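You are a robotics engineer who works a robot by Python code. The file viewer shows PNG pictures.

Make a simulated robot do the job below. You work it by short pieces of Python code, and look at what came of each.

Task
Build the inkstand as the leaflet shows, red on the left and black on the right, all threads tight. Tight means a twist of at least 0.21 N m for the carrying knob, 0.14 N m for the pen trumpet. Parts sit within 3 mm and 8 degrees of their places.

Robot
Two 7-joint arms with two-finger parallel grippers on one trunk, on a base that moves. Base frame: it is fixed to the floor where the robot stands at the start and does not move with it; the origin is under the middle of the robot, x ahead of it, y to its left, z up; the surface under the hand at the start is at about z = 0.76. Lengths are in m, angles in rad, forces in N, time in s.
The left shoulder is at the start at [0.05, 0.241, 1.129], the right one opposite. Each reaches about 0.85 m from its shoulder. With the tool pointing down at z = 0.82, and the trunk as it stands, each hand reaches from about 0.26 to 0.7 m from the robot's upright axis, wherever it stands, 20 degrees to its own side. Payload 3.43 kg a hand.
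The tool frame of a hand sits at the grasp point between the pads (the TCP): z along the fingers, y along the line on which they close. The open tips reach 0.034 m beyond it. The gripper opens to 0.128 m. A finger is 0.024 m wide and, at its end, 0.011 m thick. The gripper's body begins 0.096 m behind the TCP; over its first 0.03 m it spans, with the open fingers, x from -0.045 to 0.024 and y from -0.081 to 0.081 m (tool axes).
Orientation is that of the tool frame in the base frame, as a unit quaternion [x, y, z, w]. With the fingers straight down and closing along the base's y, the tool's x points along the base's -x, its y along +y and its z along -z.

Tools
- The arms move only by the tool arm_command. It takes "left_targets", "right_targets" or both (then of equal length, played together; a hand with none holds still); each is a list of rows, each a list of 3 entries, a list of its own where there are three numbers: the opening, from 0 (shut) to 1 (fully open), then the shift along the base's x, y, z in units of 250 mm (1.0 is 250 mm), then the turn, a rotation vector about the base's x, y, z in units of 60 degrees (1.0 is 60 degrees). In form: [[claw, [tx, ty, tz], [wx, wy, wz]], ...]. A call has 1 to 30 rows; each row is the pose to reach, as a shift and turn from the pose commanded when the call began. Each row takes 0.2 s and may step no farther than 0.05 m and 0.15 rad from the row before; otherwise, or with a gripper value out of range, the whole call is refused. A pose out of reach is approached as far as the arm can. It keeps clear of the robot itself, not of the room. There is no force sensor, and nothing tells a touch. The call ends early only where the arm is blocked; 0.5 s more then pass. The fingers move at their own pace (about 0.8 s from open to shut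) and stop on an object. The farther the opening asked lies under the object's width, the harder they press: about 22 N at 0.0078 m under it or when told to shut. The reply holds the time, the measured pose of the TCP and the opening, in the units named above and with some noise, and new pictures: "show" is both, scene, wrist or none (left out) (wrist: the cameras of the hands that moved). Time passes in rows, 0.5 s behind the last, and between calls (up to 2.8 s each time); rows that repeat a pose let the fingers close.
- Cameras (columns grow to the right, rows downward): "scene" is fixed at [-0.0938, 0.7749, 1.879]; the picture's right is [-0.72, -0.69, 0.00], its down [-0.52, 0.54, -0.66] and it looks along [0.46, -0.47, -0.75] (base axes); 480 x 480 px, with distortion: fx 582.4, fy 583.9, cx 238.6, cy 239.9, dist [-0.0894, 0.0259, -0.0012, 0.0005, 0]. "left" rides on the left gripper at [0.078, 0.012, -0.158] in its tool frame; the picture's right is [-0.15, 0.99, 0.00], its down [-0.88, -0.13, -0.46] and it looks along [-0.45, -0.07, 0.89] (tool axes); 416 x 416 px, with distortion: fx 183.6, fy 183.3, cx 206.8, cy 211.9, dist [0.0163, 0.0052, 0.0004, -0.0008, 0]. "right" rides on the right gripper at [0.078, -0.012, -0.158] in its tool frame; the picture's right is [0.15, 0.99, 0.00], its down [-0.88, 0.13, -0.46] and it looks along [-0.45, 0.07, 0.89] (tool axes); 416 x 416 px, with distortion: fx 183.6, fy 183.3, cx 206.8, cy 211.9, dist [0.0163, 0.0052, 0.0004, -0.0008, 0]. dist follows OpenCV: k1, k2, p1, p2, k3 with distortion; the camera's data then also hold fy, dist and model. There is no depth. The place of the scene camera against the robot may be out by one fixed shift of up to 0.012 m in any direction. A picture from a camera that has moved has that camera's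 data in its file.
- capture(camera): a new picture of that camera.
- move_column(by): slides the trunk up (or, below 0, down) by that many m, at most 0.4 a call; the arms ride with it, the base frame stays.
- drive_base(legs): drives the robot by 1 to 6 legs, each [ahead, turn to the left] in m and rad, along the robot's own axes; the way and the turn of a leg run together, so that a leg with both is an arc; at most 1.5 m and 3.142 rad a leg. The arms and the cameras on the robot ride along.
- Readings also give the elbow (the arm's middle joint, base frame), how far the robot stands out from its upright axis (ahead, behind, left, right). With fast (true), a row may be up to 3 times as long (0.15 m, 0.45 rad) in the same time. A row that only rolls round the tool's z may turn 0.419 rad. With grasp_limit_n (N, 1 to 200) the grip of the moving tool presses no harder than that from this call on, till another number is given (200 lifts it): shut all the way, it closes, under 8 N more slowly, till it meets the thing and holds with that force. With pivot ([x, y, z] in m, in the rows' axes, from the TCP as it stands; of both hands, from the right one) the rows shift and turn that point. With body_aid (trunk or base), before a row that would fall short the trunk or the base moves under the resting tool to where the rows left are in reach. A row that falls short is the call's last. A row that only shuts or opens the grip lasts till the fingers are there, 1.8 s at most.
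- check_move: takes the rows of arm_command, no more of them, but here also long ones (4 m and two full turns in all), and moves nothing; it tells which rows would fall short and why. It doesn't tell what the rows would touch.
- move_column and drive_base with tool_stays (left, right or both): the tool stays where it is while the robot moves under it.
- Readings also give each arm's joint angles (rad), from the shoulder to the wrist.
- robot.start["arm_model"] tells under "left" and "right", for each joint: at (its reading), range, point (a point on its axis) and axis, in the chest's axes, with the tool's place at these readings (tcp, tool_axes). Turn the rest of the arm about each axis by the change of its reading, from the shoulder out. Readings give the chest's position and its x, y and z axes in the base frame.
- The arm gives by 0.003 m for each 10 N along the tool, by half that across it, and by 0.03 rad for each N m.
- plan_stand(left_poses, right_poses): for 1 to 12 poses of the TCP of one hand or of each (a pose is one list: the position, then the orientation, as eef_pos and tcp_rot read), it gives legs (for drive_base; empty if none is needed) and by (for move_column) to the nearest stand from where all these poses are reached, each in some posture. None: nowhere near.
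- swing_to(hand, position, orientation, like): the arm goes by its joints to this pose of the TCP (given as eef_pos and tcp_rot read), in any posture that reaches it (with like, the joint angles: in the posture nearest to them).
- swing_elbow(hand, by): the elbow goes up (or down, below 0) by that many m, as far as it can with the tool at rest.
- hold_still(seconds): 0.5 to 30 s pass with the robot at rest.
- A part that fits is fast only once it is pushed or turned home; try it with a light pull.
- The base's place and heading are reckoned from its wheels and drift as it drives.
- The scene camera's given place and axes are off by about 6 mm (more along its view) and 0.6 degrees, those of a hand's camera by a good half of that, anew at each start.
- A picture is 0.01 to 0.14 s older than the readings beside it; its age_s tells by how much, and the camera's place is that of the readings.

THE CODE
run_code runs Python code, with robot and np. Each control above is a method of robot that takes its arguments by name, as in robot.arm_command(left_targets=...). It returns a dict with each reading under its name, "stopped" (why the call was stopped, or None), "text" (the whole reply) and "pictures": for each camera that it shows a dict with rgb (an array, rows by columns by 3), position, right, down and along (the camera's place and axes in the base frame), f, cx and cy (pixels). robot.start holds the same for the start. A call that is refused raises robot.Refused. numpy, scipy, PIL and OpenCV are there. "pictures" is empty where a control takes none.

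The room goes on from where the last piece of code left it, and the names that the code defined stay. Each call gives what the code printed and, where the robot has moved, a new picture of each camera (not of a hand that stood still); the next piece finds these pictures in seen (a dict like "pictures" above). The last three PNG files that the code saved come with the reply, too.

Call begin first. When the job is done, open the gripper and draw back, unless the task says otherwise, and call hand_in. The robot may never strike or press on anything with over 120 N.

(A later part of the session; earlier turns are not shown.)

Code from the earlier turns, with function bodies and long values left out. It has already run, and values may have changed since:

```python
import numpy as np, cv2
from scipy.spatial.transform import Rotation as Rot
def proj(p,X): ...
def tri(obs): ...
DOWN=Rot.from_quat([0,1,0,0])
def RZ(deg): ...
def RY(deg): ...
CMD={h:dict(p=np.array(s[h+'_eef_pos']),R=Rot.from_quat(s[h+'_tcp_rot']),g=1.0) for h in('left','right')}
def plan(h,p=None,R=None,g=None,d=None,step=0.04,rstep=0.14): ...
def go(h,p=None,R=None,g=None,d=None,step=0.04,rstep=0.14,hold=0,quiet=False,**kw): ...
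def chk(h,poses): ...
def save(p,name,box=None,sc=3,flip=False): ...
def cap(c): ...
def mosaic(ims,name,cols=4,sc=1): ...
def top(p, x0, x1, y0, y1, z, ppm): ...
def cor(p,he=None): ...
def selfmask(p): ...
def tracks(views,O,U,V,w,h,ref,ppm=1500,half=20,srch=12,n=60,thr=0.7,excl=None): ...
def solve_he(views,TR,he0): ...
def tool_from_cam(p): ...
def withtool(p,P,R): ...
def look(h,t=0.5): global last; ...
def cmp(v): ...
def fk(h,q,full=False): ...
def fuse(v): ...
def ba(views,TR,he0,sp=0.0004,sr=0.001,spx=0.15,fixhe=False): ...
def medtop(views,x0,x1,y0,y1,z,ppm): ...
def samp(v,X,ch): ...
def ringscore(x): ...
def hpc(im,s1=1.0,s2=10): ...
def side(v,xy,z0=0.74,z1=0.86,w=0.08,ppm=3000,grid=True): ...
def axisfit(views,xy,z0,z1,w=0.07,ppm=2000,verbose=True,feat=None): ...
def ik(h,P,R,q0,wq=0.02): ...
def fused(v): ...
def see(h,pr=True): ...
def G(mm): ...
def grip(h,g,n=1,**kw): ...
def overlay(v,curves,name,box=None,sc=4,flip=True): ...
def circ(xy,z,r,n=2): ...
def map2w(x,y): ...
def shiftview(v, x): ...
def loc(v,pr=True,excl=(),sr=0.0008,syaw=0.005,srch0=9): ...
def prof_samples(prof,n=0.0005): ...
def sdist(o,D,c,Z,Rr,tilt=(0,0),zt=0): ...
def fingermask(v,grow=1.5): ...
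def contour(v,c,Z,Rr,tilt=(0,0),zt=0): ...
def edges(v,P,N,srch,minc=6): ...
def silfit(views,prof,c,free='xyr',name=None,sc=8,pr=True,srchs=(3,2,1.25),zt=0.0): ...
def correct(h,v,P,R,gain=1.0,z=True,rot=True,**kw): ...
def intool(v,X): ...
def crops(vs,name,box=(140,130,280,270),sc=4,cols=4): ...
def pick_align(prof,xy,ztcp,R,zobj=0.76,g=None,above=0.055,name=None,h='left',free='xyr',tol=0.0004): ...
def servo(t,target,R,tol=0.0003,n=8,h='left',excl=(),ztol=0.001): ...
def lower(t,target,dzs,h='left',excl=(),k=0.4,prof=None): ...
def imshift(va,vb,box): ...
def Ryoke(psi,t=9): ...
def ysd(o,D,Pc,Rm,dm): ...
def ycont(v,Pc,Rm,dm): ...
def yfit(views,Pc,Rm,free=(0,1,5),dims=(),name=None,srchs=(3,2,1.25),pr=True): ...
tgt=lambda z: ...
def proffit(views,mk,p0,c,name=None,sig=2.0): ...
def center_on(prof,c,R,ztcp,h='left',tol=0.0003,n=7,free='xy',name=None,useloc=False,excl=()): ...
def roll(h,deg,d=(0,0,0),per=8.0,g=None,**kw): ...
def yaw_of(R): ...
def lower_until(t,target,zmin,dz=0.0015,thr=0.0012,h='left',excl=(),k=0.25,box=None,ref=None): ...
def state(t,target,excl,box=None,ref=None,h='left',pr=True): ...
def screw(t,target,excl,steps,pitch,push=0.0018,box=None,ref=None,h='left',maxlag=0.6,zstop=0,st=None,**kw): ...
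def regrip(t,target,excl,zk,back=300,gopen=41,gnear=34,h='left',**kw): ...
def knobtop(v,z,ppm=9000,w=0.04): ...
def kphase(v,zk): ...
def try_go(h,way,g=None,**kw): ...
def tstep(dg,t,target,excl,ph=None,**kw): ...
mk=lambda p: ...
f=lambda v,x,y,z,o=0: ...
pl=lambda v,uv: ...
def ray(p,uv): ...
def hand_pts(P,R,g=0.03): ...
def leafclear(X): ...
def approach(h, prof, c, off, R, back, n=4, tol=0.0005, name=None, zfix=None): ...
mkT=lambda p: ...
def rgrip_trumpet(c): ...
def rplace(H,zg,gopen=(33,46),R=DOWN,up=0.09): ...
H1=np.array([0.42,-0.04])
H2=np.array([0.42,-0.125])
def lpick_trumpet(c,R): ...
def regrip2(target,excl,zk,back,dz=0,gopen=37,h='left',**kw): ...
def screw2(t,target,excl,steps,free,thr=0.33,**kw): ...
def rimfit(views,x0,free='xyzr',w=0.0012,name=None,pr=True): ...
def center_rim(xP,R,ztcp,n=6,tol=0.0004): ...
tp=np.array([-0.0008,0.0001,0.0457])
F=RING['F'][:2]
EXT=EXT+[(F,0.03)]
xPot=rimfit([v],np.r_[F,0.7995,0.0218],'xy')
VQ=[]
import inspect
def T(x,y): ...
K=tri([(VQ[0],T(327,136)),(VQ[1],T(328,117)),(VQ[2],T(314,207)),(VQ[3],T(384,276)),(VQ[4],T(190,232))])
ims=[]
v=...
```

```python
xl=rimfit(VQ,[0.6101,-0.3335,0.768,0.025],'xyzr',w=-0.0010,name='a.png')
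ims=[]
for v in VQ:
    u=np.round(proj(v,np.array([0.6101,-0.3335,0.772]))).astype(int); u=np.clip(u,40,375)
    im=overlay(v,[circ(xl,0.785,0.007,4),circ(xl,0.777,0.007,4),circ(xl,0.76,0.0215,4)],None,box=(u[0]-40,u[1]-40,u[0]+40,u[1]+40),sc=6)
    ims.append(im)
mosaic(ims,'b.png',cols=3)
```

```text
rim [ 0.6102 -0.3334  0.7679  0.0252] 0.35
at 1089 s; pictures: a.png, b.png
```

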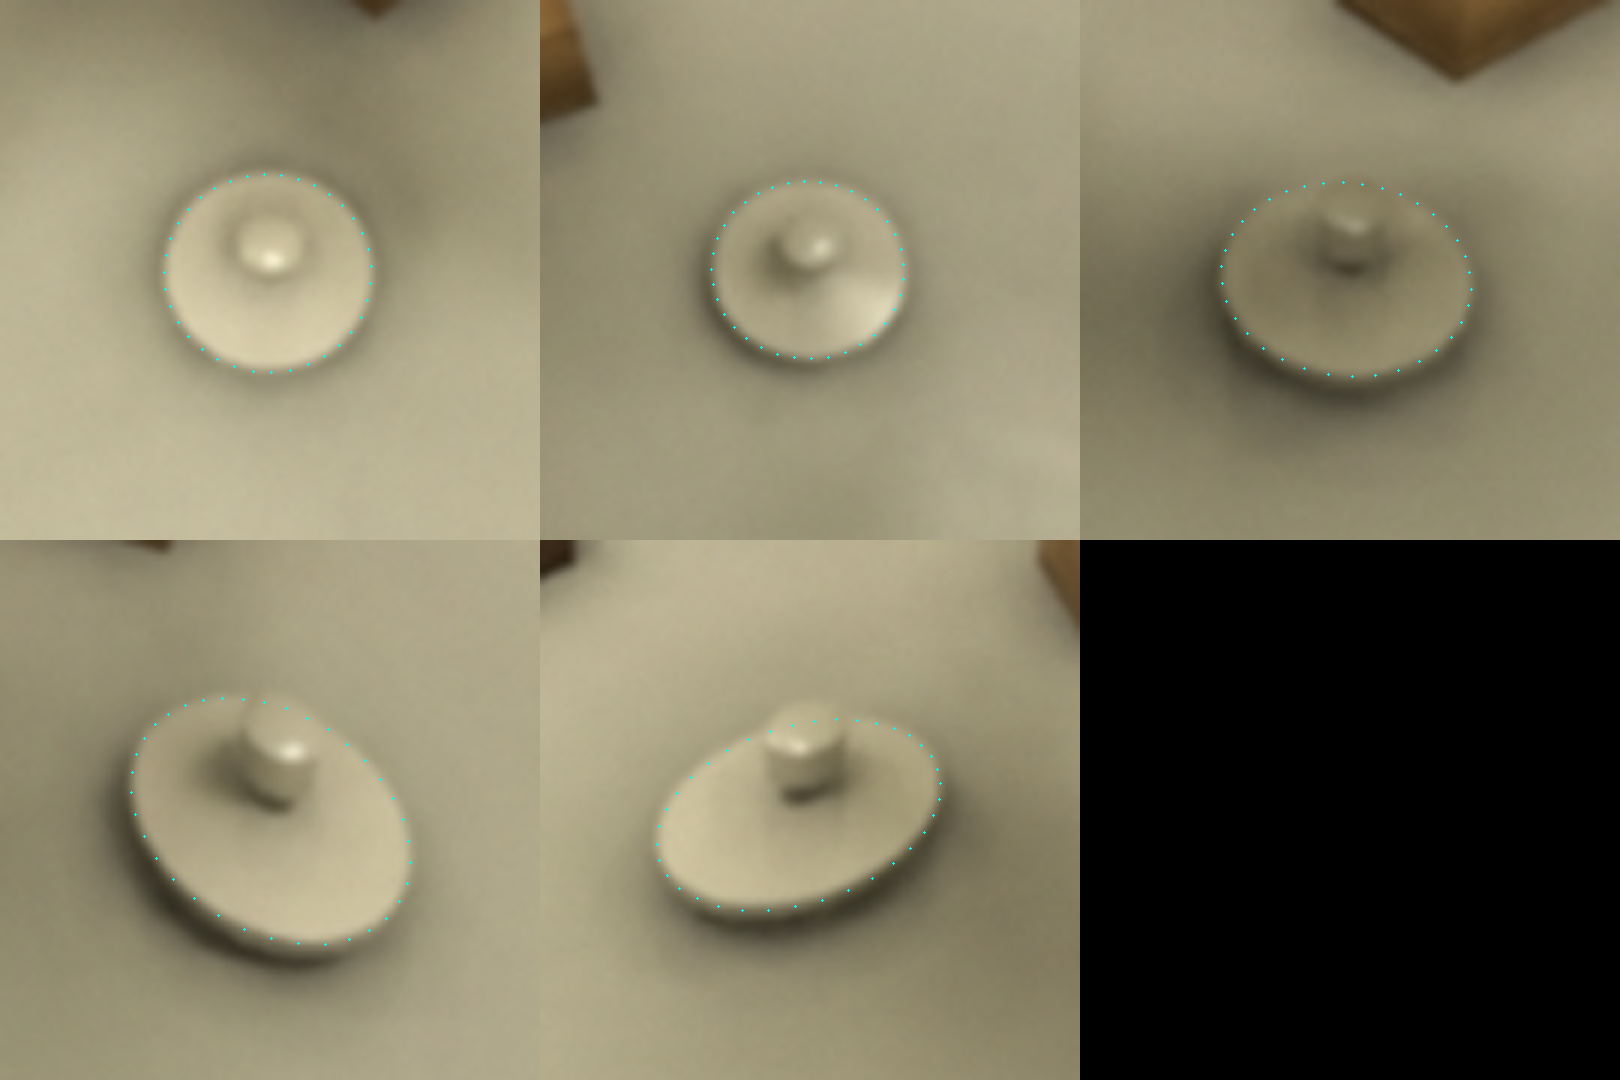

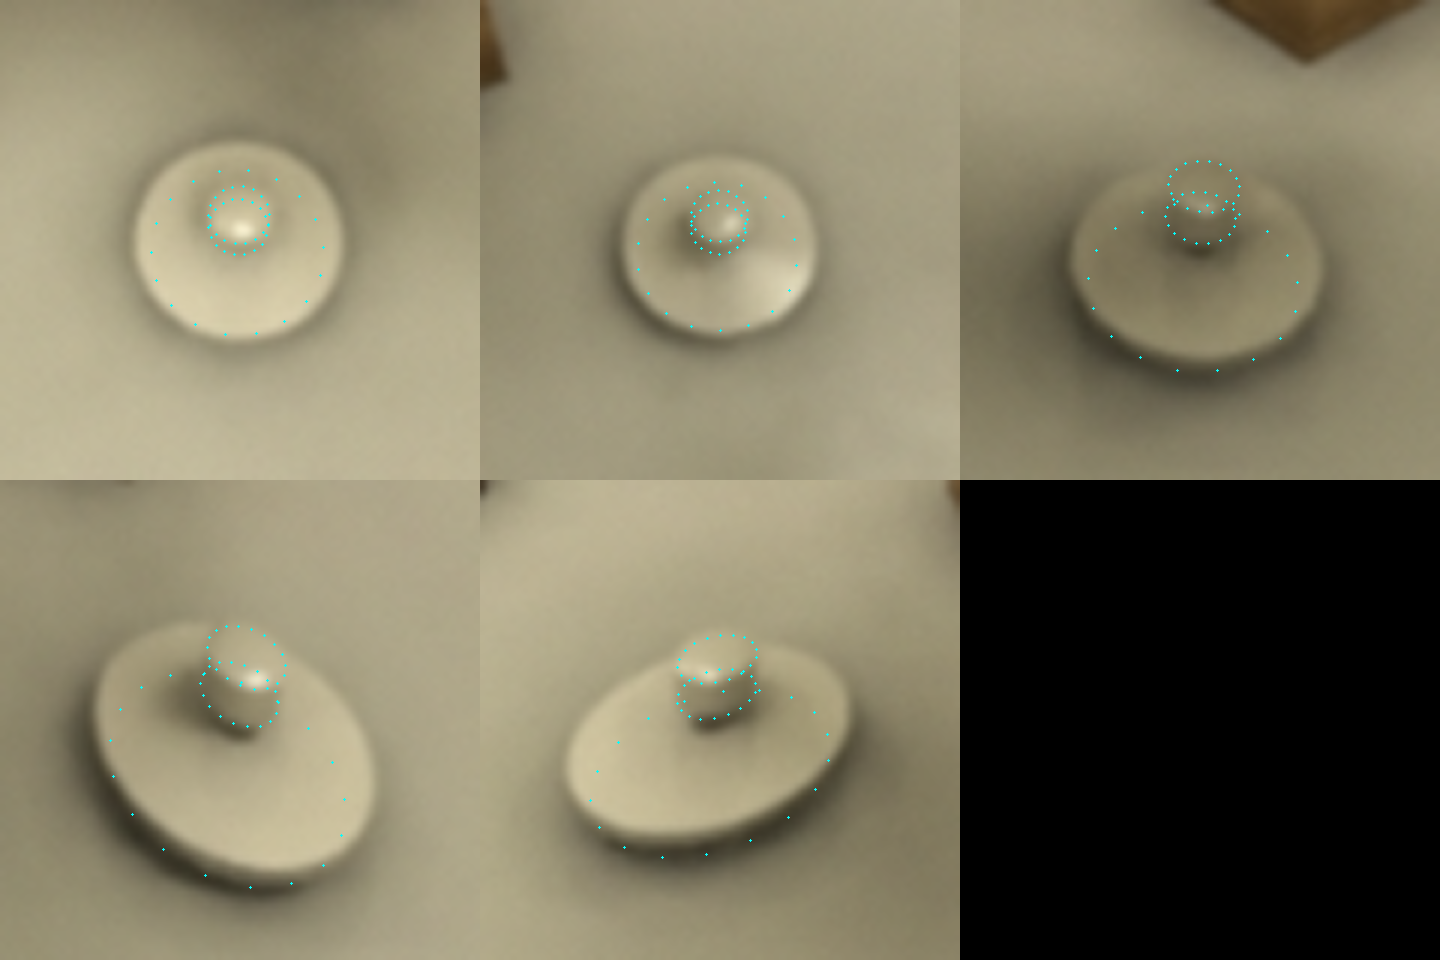

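```python
PL=np.array([0.6102,-0.3334])
ok=try_go('right',[((0.59,-0.37,0.92),RY(-20)*DOWN),((0.605,-0.3334,0.88),DOWN)],G(40),step=0.025); print(ok)
v=see('right')
chk('right',plan('right',np.r_[PL,0.8085],DOWN,step=0.02))
save(v,'a.png',sc=2,flip=True)
```

```text
True
right fused [ 0.6044 -0.3351  0.8793] err [-0.6 -1.7 -0.7] [-0.6   0.14 -0.05] gap 0.0588 q [1.609, 0.609, -1.808, 0.927, -1.424, 1.424, -2.838]
every row is in reach
at 1092 s; pictures: scene, right, a.png
```

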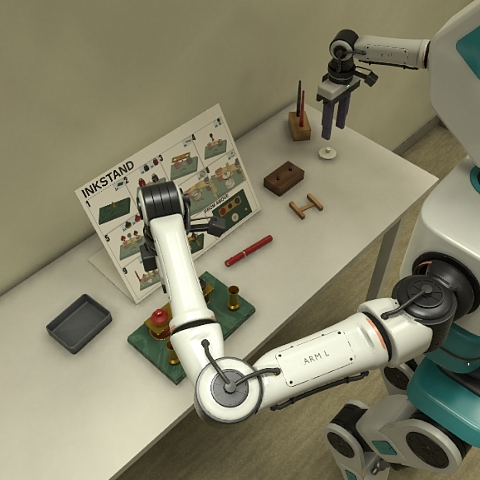

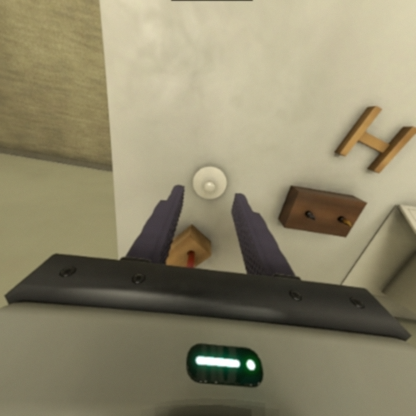

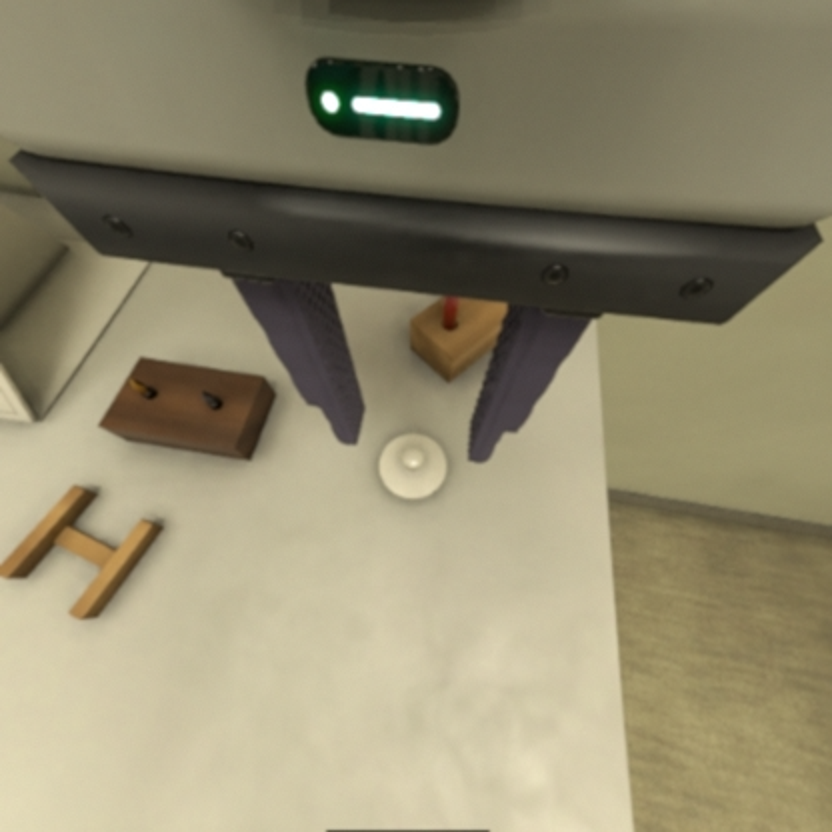

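```python
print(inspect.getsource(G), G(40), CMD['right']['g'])
def center_lid(h,xP,R,ztcp,n=6,tol=0.0004):
    for i in range(n):
        v=see(h,False); xP=rimfit([v],xP,'xy',w=-0.001,pr=False); P,Rm=v['tool']; e=P-np.r_[xP[:2],ztcp]; er=np.degrees((Rm*R.inv()).as_rotvec())
        print('  e',np.round(e*1000,2),'rot',np.round(er,2),'c',xP[:2])
        if np.linalg.norm(e[:2])<tol and abs(e[2])<0.0008 and np.abs(er[:2]).max()<0.4 or i==n-1: break
        dR=Rot.from_rotvec(-np.radians(er)*np.where(np.abs(er)>0.3,0.7,0))
        go(h,CMD[h]['p']-e*np.where(np.abs(e)>0.0015,0.9,0.5),dR*CMD[h]['R'],step=0.012,quiet=True)
    return v,xP
go('right',np.r_[PL,0.83],DOWN,step=0.015,quiet=True)
v,xl2=center_lid('right',xl,DOWN,0.828)
print(v['rd']['right_finger_gap'])
overlay(v,[circ(xl2,xl2[2],xl2[3])],'a.png',box=(140,120,280,260),sc=6);
```

```text
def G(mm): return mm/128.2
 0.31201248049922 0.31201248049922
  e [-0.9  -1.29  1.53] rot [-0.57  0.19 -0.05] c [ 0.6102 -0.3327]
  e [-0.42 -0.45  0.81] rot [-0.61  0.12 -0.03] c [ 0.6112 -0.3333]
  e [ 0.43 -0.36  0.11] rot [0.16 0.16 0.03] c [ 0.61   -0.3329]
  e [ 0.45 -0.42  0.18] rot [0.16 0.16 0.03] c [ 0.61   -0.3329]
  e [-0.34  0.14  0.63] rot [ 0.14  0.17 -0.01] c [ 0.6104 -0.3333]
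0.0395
at 1098 s; pictures: scene, right, a.png
```

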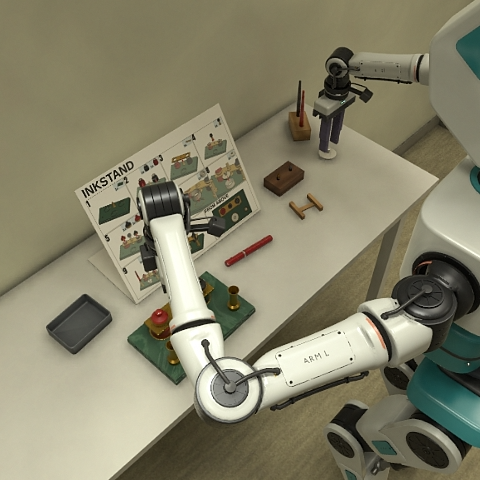

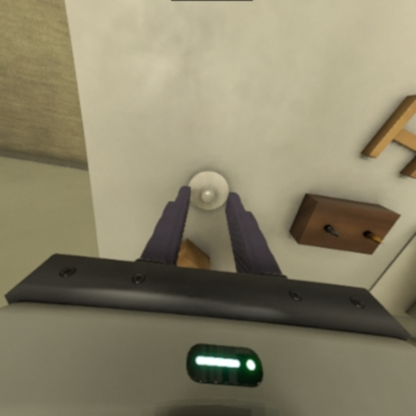

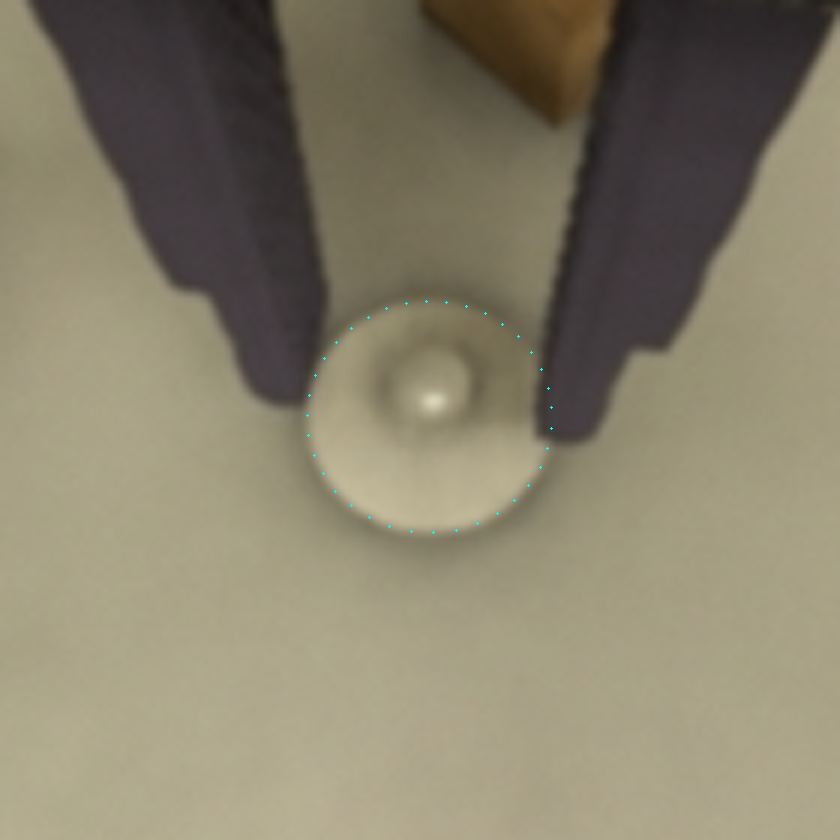

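```python
grip('right',G(28))
go('right',d=[0,0,-0.019],step=0.006,quiet=True)
v,xl2=center_lid('right',xl2,DOWN,0.8080,n=4)
v0=v
grip('right',0.0,grasp_limit_n=12)
v1=see('right'); ZGR=v1['tool'][0][2]
go('right',d=[0,0,0.03],step=0.008,quiet=True)
v2=see('right')
crops([v0,v1,v2],'a.png',box=(150,140,270,260),sc=4)
```

```text
gap 0.0295
  e [-0.51  0.57  1.38] rot [0.15 0.16 0.02] c [ 0.6105 -0.3331]
  e [ 0.25 -0.11  0.28] rot [0.17 0.17 0.01] c [ 0.6106 -0.3334]
gap 0.0141
right fused [ 0.6109 -0.3334  0.8083] err [ 0.2 -1.  -0.1] [-0.66  0.17  0.01] gap 0.0141 q [1.466, 0.539, -1.799, 0.785, -1.429, 1.311, -2.904]
right fused [ 0.6107 -0.3334  0.8388] err [-0.  -1.   0.4] [-0.61  0.18  0.01] gap 0.0141 q [1.52, 0.565, -1.792, 0.834, -1.429, 1.361, -2.883]
at 1105 s; pictures: scene, right, a.png
```

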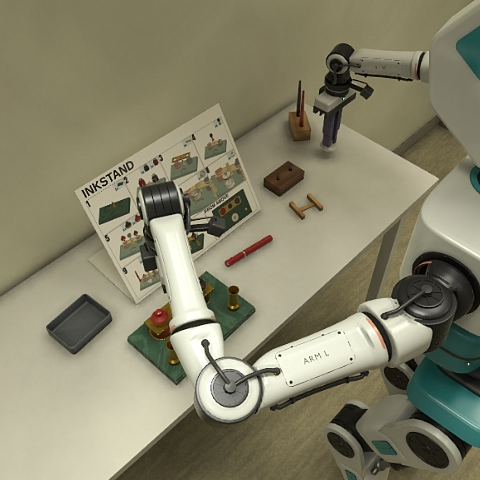

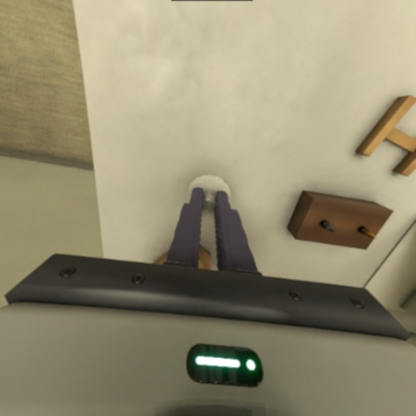

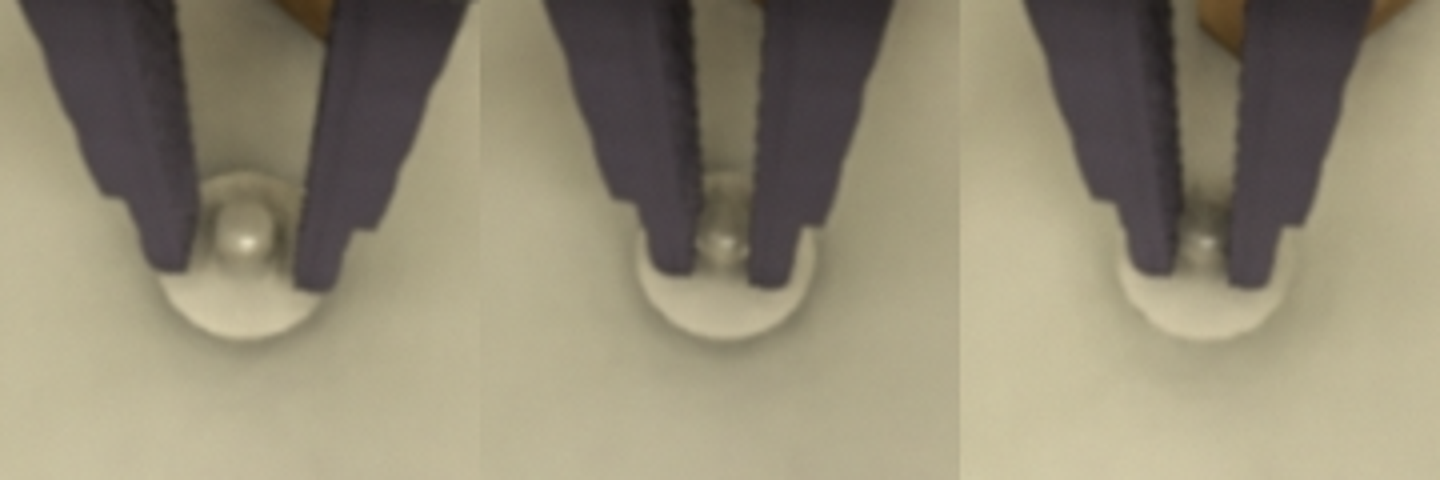

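```python
print(H1,H2)
ok=try_go('right',[((0.60,-0.3334,0.90),DOWN),((0.47,-0.28,0.90),DOWN),((0.42,-0.12,0.90),DOWN),(np.r_[H1,0.89],DOWN)],step=0.025); print(ok)
if ok:
    v=see('right'); print(imshift(v2,v,(190,172,230,192)))
    v=rplace(H1,ZGR,gopen=(24,36))
    xl3=rimfit([v],[H1[0],H1[1],0.7679,0.0252],'xy',w=-0.001,name='a.png')
```

```text
[ 0.42 -0.04] [ 0.42  -0.125]
True
right fused [ 0.4202 -0.0404  0.8903] err [ 0.2 -0.4  0.3] [-0.57  0.37  0.1 ] gap 0.0141 q [1.707, 0.332, -1.806, 1.744, -1.471, 1.374, -1.758]
[ 0.06 -0.04  0.96]
right fused [ 0.4202 -0.04    0.8143] err [ 0.2 -0.   0. ] [-0.61  0.34  0.09] gap 0.0141 q [1.566, 0.3, -1.894, 1.688, -1.611, 1.262, -1.749]
right fused [ 0.4206 -0.0405  0.8086] err [ 0.6 -0.5  0.6] [-0.61  0.33  0.05] gap 0.0141 q [1.555, 0.298, -1.901, 1.682, -1.621, 1.253, -1.749]
gap 0.0239
gap 0.0358
right fused [ 0.4196 -0.0412  0.8987] err [-0.4 -1.2  0.7] [-0.62  0.32  0.02] gap 0.0358 q [1.707, 0.335, -1.799, 1.745, -1.471, 1.381, -1.756]
rim [ 0.4195 -0.0414  0.7679  0.0252] 0.27
at 1118 s; pictures: scene, right, a.png
```

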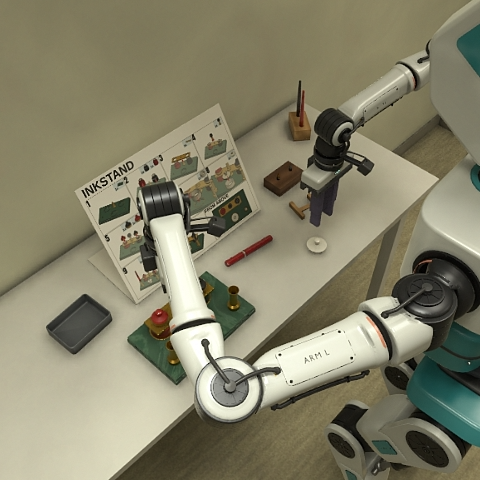

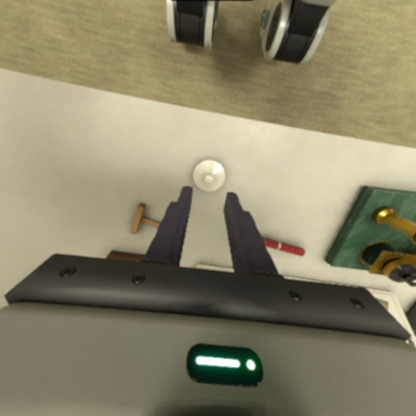

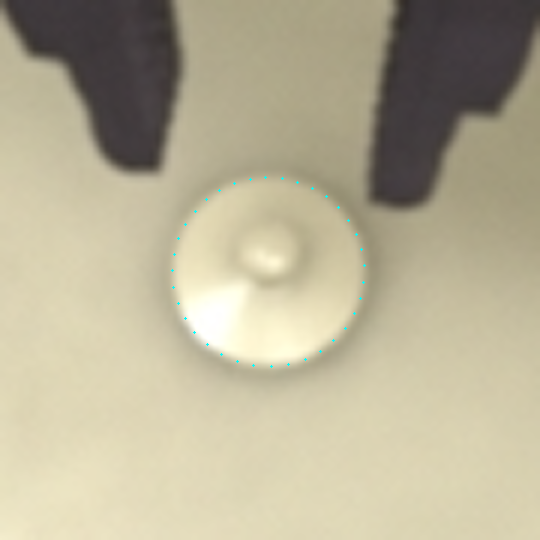

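```python
print(try_go('right',[((0.42,-0.10,0.98),DOWN),((0.45,-0.36,1.0),DOWN)],step=0.04))
RL=RZ(20)*DOWN
print(try_go('left',[((0.42,0.25,1.0),RL),((0.42,0.0,0.97),RL),((0.4195,-0.0414,0.87),RL)],G(36),step=0.035))
va=see('left')
xl4=rimfit([va],xl3,'xy',w=-0.001)
go('left',np.r_[xl4[:2],0.83],step=0.015,quiet=True)
v,xl4=center_lid('left',xl4,RL,0.828)
overlay(v,[circ(xl4,xl4[2],xl4[3])],'a.png',box=(140,120,280,260),sc=6);
```

```text
True
True
left fused [ 0.4211 -0.0408  0.8695] err [ 1.6  0.6 -0.5] [0.1  0.08 0.04] gap 0.0355 q [1.442, 0.101, -1.58, 1.525, -1.696, 1.545, -1.367]
rim [ 0.4196 -0.0413  0.7679  0.0252] 0.44
  e [1.36 0.8  2.51] rot [0.09 0.09 0.02] c [ 0.4205 -0.0412]
  e [2.05 0.02 0.21] rot [0.05 0.11 0.06] c [ 0.4202 -0.0415]
  e [-0.89  0.19  0.64] rot [0.09 0.08 0.05] c [ 0.4201 -0.0414]
  e [-0.3  -0.32  0.04] rot [0.06 0.11 0.06] c [ 0.4199 -0.041 ]
  e [-0.24 -0.24 -0.18] rot [0.07 0.06 0.06] c [ 0.4195 -0.0408]
at 1131 s; pictures: scene, right, left, a.png
```

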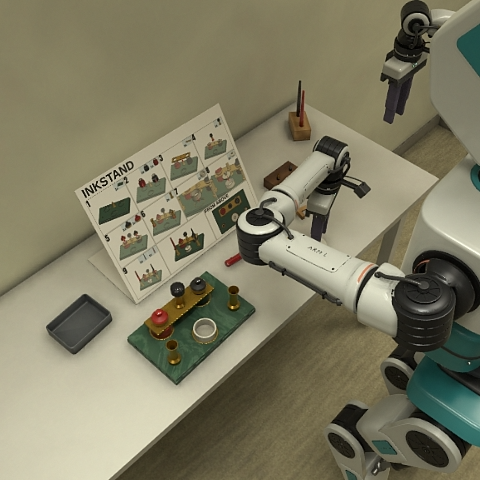

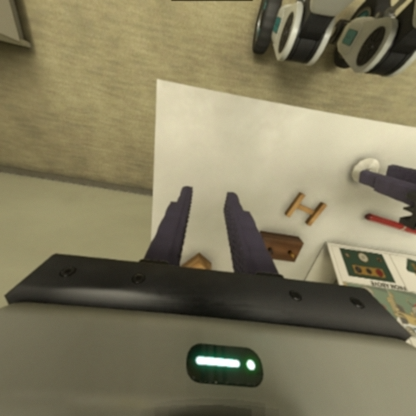

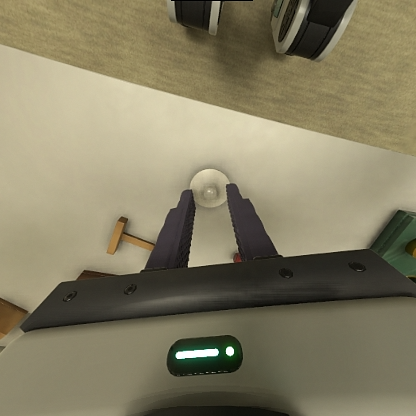

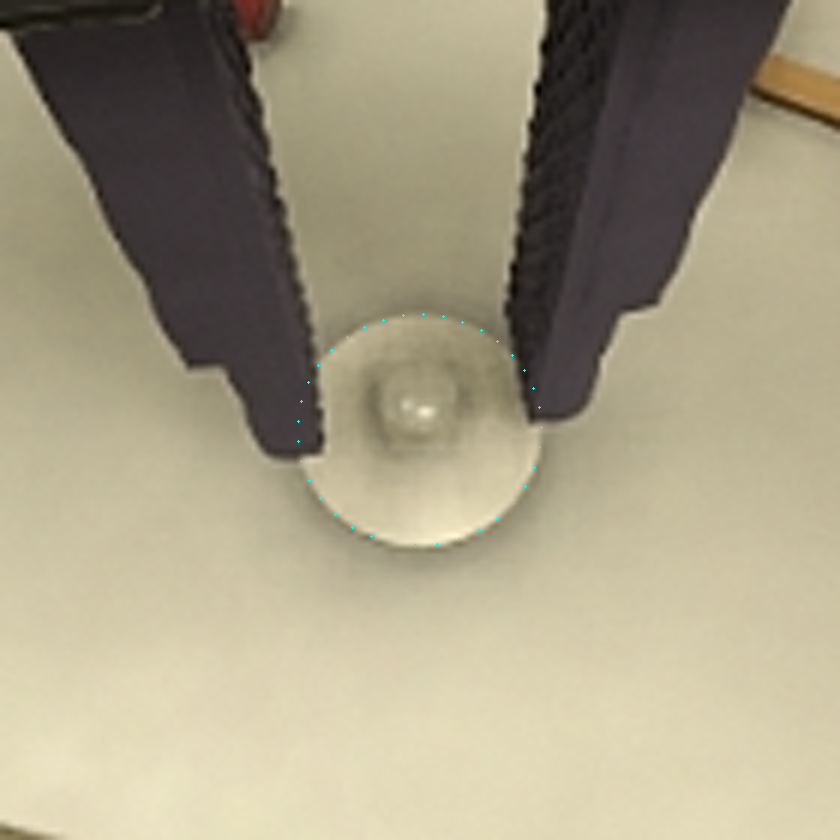

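```python
grip('left',G(28))
go('left',d=[0,0,-0.019],step=0.006,quiet=True)
v0,xl4=center_lid('left',xl4,RL,0.8080,n=5)
grip('left',0.0,grasp_limit_n=12)
v1=see('left'); ZGL=v1['tool'][0][2]
x1=rimfit([v1],xl4,'xy',w=-0.001); tL=intool(v1,np.r_[x1[:2],0.760]); print('t',tL)
go('left',d=[0,0,0.03],step=0.008,quiet=True)
v2=see('left')
crops([v0,v1,v2],'a.png',box=(150,140,270,260),sc=4)
```

```text
gap 0.0285
  e [-0.54 -0.07  0.3 ] rot [ 0.02  0.09 -0.35] c [ 0.4201 -0.0415]
  e [-0.39  0.17  0.09] rot [0.02 0.11 0.16] c [ 0.4203 -0.042 ]
  e [-0.45  0.13  0.13] rot [0.01 0.11 0.12] c [ 0.4202 -0.0422]
  e [ 0.28 -0.93  0.23] rot [0.02 0.09 0.16] c [ 0.4198 -0.0416]
  e [ 0.33 -0.76  0.23] rot [0.02 0.09 0.16] c [ 0.4198 -0.0417]
gap 0.0139
left fused [ 0.4208 -0.0405  0.8078] err [ 2.6  0.8 -0.1] [ 0.08  0.11 -0.15] gap 0.0139 q [1.347, 0.087, -1.658, 1.47, -1.782, 1.447, -1.386]
rim [ 0.42   -0.0407  0.7679  0.0252] 0.4
t [ 0.0008 -0.      0.0478]
left fused [ 0.4199 -0.0404  0.8388] err [1.7 0.9 0.9] [-0.01  0.1  -0.06] gap 0.0139 q [1.395, 0.098, -1.621, 1.506, -1.74, 1.494, -1.37]
at 1140 s; pictures: scene, left, a.png
```

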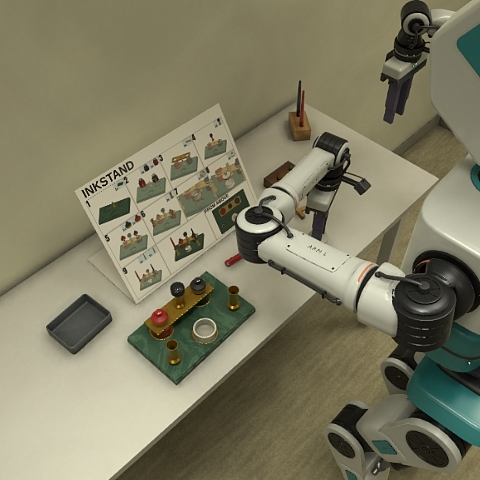

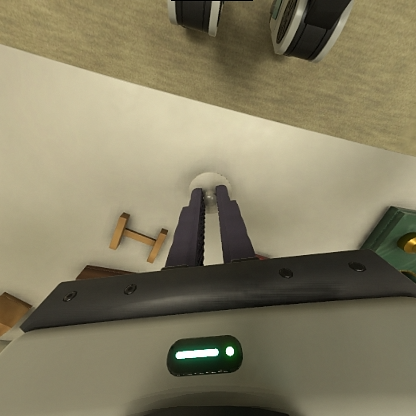

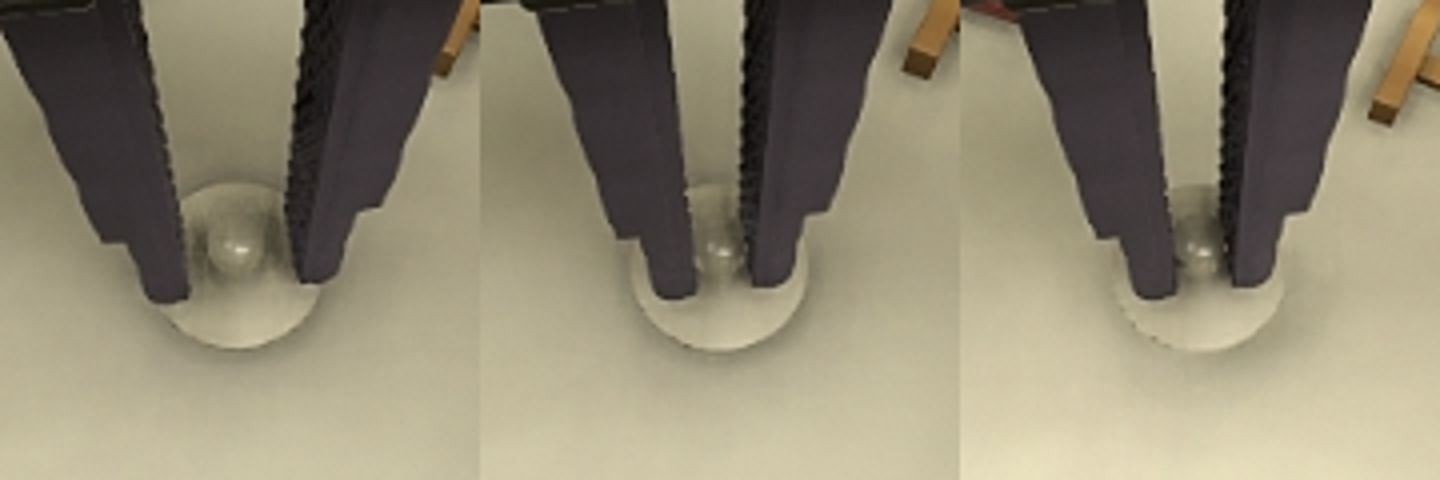

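```python
print(EXT)
ok=try_go('left',[((0.42,-0.04,0.95),RL),((0.42,0.20,0.95),RL),((0.43,0.3311,0.95),RL),((0.4357,0.3311,0.915),RL)],step=0.025); print(ok)
va=loc(see('left'),True,EXT)
P,Rm=va['tool']; b=P+Rm.apply(tL)
xa=rimfit([va],[b[0],b[1],b[2]+0.0079,0.0252],'xy',w=-0.001); print(intool(va,np.r_[xa[:2],b[2]]))
overlay(va,[circ(xa,xa[2],xa[3]),circ((0.4358,0.3311),0.7995,0.0218)],'a.png',box=(140,120,280,260),sc=6);
```

```text
[(array([0.5112, 0.3907, 0.7818, 0.0261]), 0.045), (array([0.513, 0.274, 0.782, 0.026]), 0.045), (array([0.5121, 0.3323]), 0.045), (array([0.4342, 0.4238]), 0.03), (array([0.4371, 0.2385]), 0.03), (array([0.4357, 0.3311]), 0.03)]
True
left fused [0.4374 0.3306 0.9152] err [ 1.7 -0.5  0.2] [ 0.15  0.11 -0.07] gap 0.0139 q [1.431, 1.131, -1.415, 1.859, -1.62, 1.618, -2.073]
loc n 43 res px 0.07 shift mm [ 0.7  -0.53 -0.27] deg [-0.01  0.    0.13] tool [0.4381 0.3301 0.9149]
rim [0.4369 0.3298 0.875  0.0252] 0.6
[0.0011 0.     0.0478]
at 1145 s; pictures: scene, left, a.png
```

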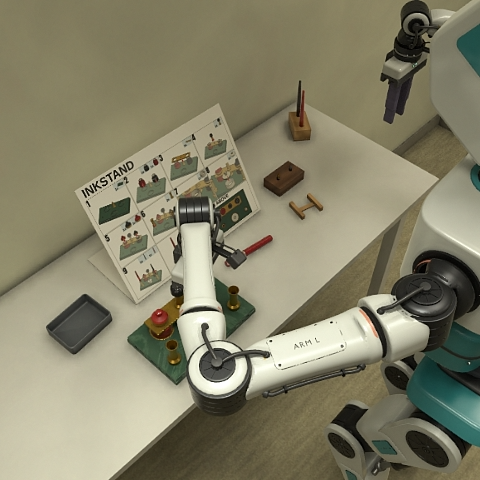

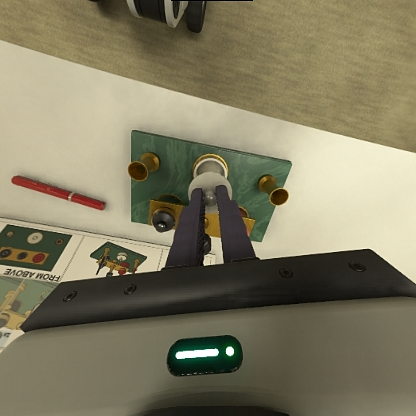

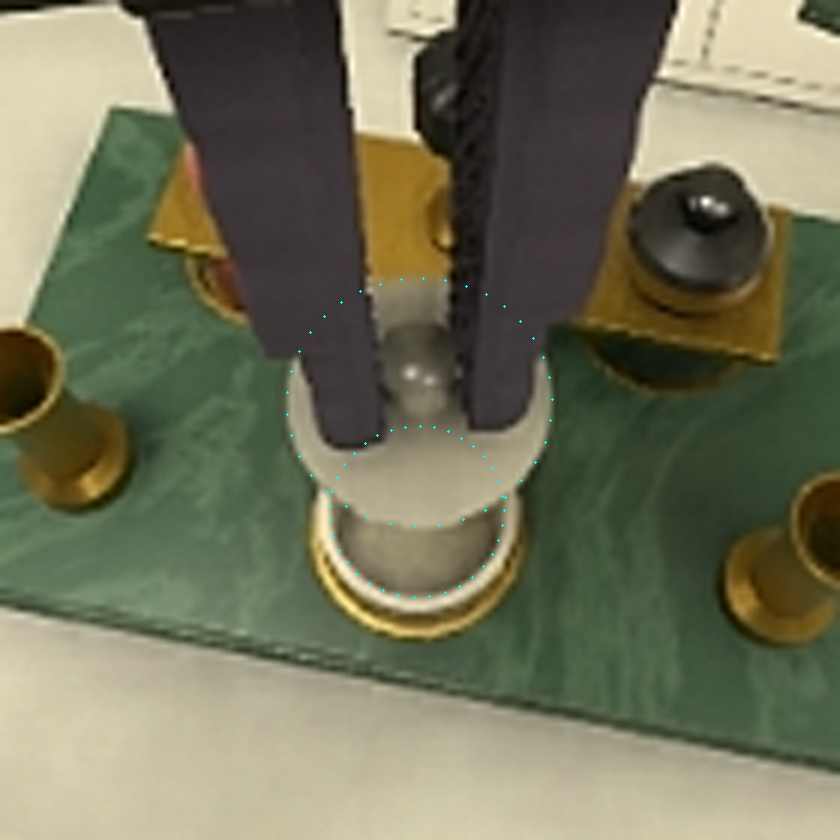

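```python
tL=np.array([0.00095,0,0.0478]); FP=np.array([0.4358,0.3311])
go('left',d=[-0.001,0.001,-0.05],step=0.012,quiet=True)
v=servo(tL,np.r_[FP,0.8035],RL,excl=EXT,tol=0.0003,n=8)
out=lower_until(tL,FP,0.7905,dz=0.0012,thr=0.0010,excl=EXT,box=(200,178,220,200))
crops([v,out[len(out)//2],out[-1]],'a.png',box=(150,140,270,260),sc=4)
```

```text
servo e mm [ 0.57  0.74 13.91] rot [ 0.02  0.11 -0.4 ]
  servo e mm [ 0.77 -0.16  1.75] rot [0.07 0.12 0.16]
  servo e mm [ 0.01  0.67 -0.38] rot [0.07 0.09 0.2 ]
  servo e mm [ 0.09  0.61 -0.32] rot [0.07 0.09 0.21]
  servo e mm [-0.69 -0.1  -0.42] rot [0.06 0.17 0.19]
  servo e mm [ 0.1  -0.84  0.36] rot [0.08 0.12 0.15]
  servo e mm [0.09 0.67 0.19] rot [0.09 0.11 0.23]
  servo e mm [-0.74 -0.03  0.1 ] rot [0.05 0.08 0.19]
  z 0.8024 xy e [-0.69  0.02] tool-cmd [1.8 0.2 0.2] [ 0.08  0.14 -0.1 ] gap 0.0139 slip [-0.   -0.02  1.  ]
  z 0.8008 xy e [ 0.54 -0.32] tool-cmd [ 2.8 -0.2 -0.3] [ 0.05  0.11 -0.11] gap 0.0139 slip [ 0.01 -0.01  1.  ]
  z 0.7996 xy e [-0.21  0.51] tool-cmd [ 2.2  0.6 -0.2] [ 0.1   0.15 -0.08] gap 0.0139 slip [-0.01 -0.02  1.  ]
  z 0.7983 xy e [ 0.61 -0.25] tool-cmd [ 2.9 -0.  -0.3] [ 0.04  0.1  -0.11] gap 0.0139 slip [-0.01 -0.01  1.  ]
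  z 0.7972 xy e [-0.26  0.54] tool-cmd [ 2.2  0.6 -0.2] [ 0.11  0.12 -0.1 ] gap 0.0139 slip [ 0.02 -0.01  1.  ]
  z 0.796 xy e [ 0.53 -0.25] tool-cmd [ 3.   0.  -0.2] [ 0.04  0.12 -0.15] gap 0.0139 slip [ 0.01 -0.01  1.  ]
  z 0.7948 xy e [ 0.52 -0.17] tool-cmd [ 3.1  0.  -0.2] [ 0.08  0.13 -0.14] gap 0.0139 slip [ 0.   -0.01  1.  ]
  z 0.7943 xy e [-0.16  0.4 ] tool-cmd [2.5 0.5 0.4] [ 0.1   0.1  -0.08] gap 0.0139 slip [ 0.   -0.01  1.  ]
  z 0.7941 xy e [-0.39 -0.32] tool-cmd [ 2.2 -0.1  1.5] [ 0.11  0.07 -0.09] gap 0.0139 slip [-0.01 -0.02  1.  ]
contact
at 1164 s; pictures: scene, left, a.png
```

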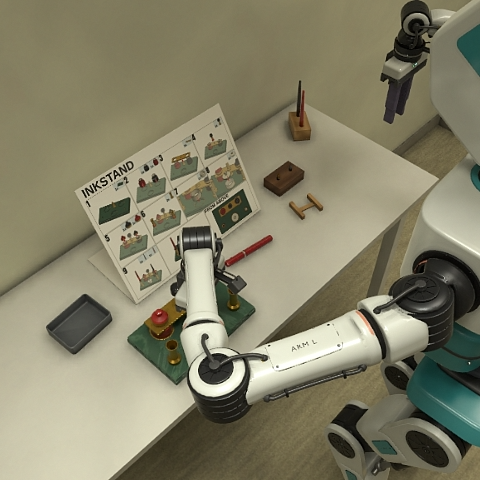

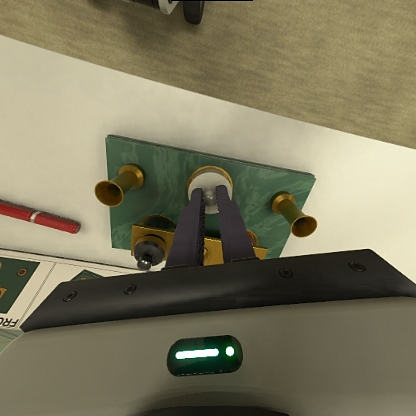

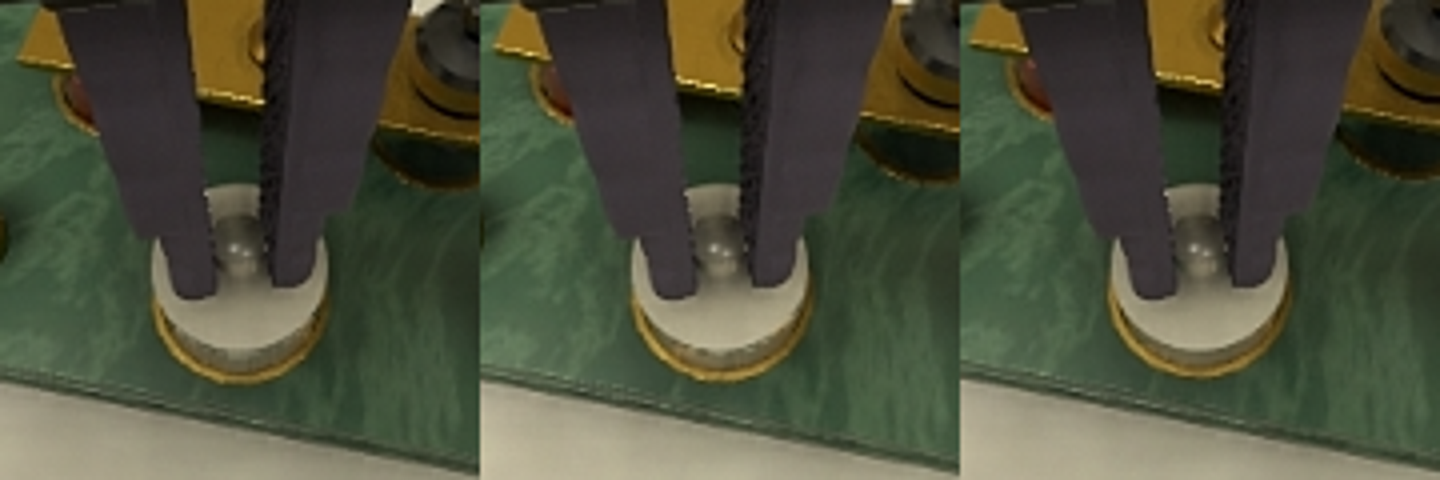

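```python
go('left',d=[0,0,0.001],quiet=True)
grip('left',G(22)); grip('left',G(34))
go('left',d=[0,0,0.03],step=0.008,quiet=True)
va=loc(see('left'),True,EXT)
go('left',(0.40,0.3311,0.93),RZ(10)*RY(-25)*DOWN,G(70),step=0.02,quiet=True)
vb=loc(see('left'),True,EXT)
xa=rimfit([va,vb],[0.4358,0.3311,0.802,0.0252],'xyz',w=-0.001,name='a.png')
save(vb,'b.png',box=(60,60,360,270),sc=4,flip=True)
```

```text
gap 0.0217
gap 0.0337
left fused [0.436  0.3318 0.8716] err [1.9 0.7 0.2] [ 0.06  0.09 -0.18] gap 0.0337 q [1.337, 1.131, -1.436, 1.852, -1.688, 1.525, -2.075]
loc n 32 res px 0.05 shift mm [ 0.23 -0.27  0.34] deg [-0.   -0.    0.01] tool [0.4362 0.3315 0.8719]
left fused [0.4025 0.3311 0.9301] err [2.5 0.  0.1] [-0.21  0.12 -0.16] gap 0.0697 q [1.351, 1.435, -1.389, 2.379, -2.011, 1.377, -1.99]
loc n 43 res px 0.04 shift mm [-0.17 -0.01  0.64] deg [-0.    0.    0.08] tool [0.4023 0.3311 0.9307]
rim [0.4352 0.3313 0.8037 0.0252] 0.84
at 1169 s; pictures: scene, left, a.png, b.png
```

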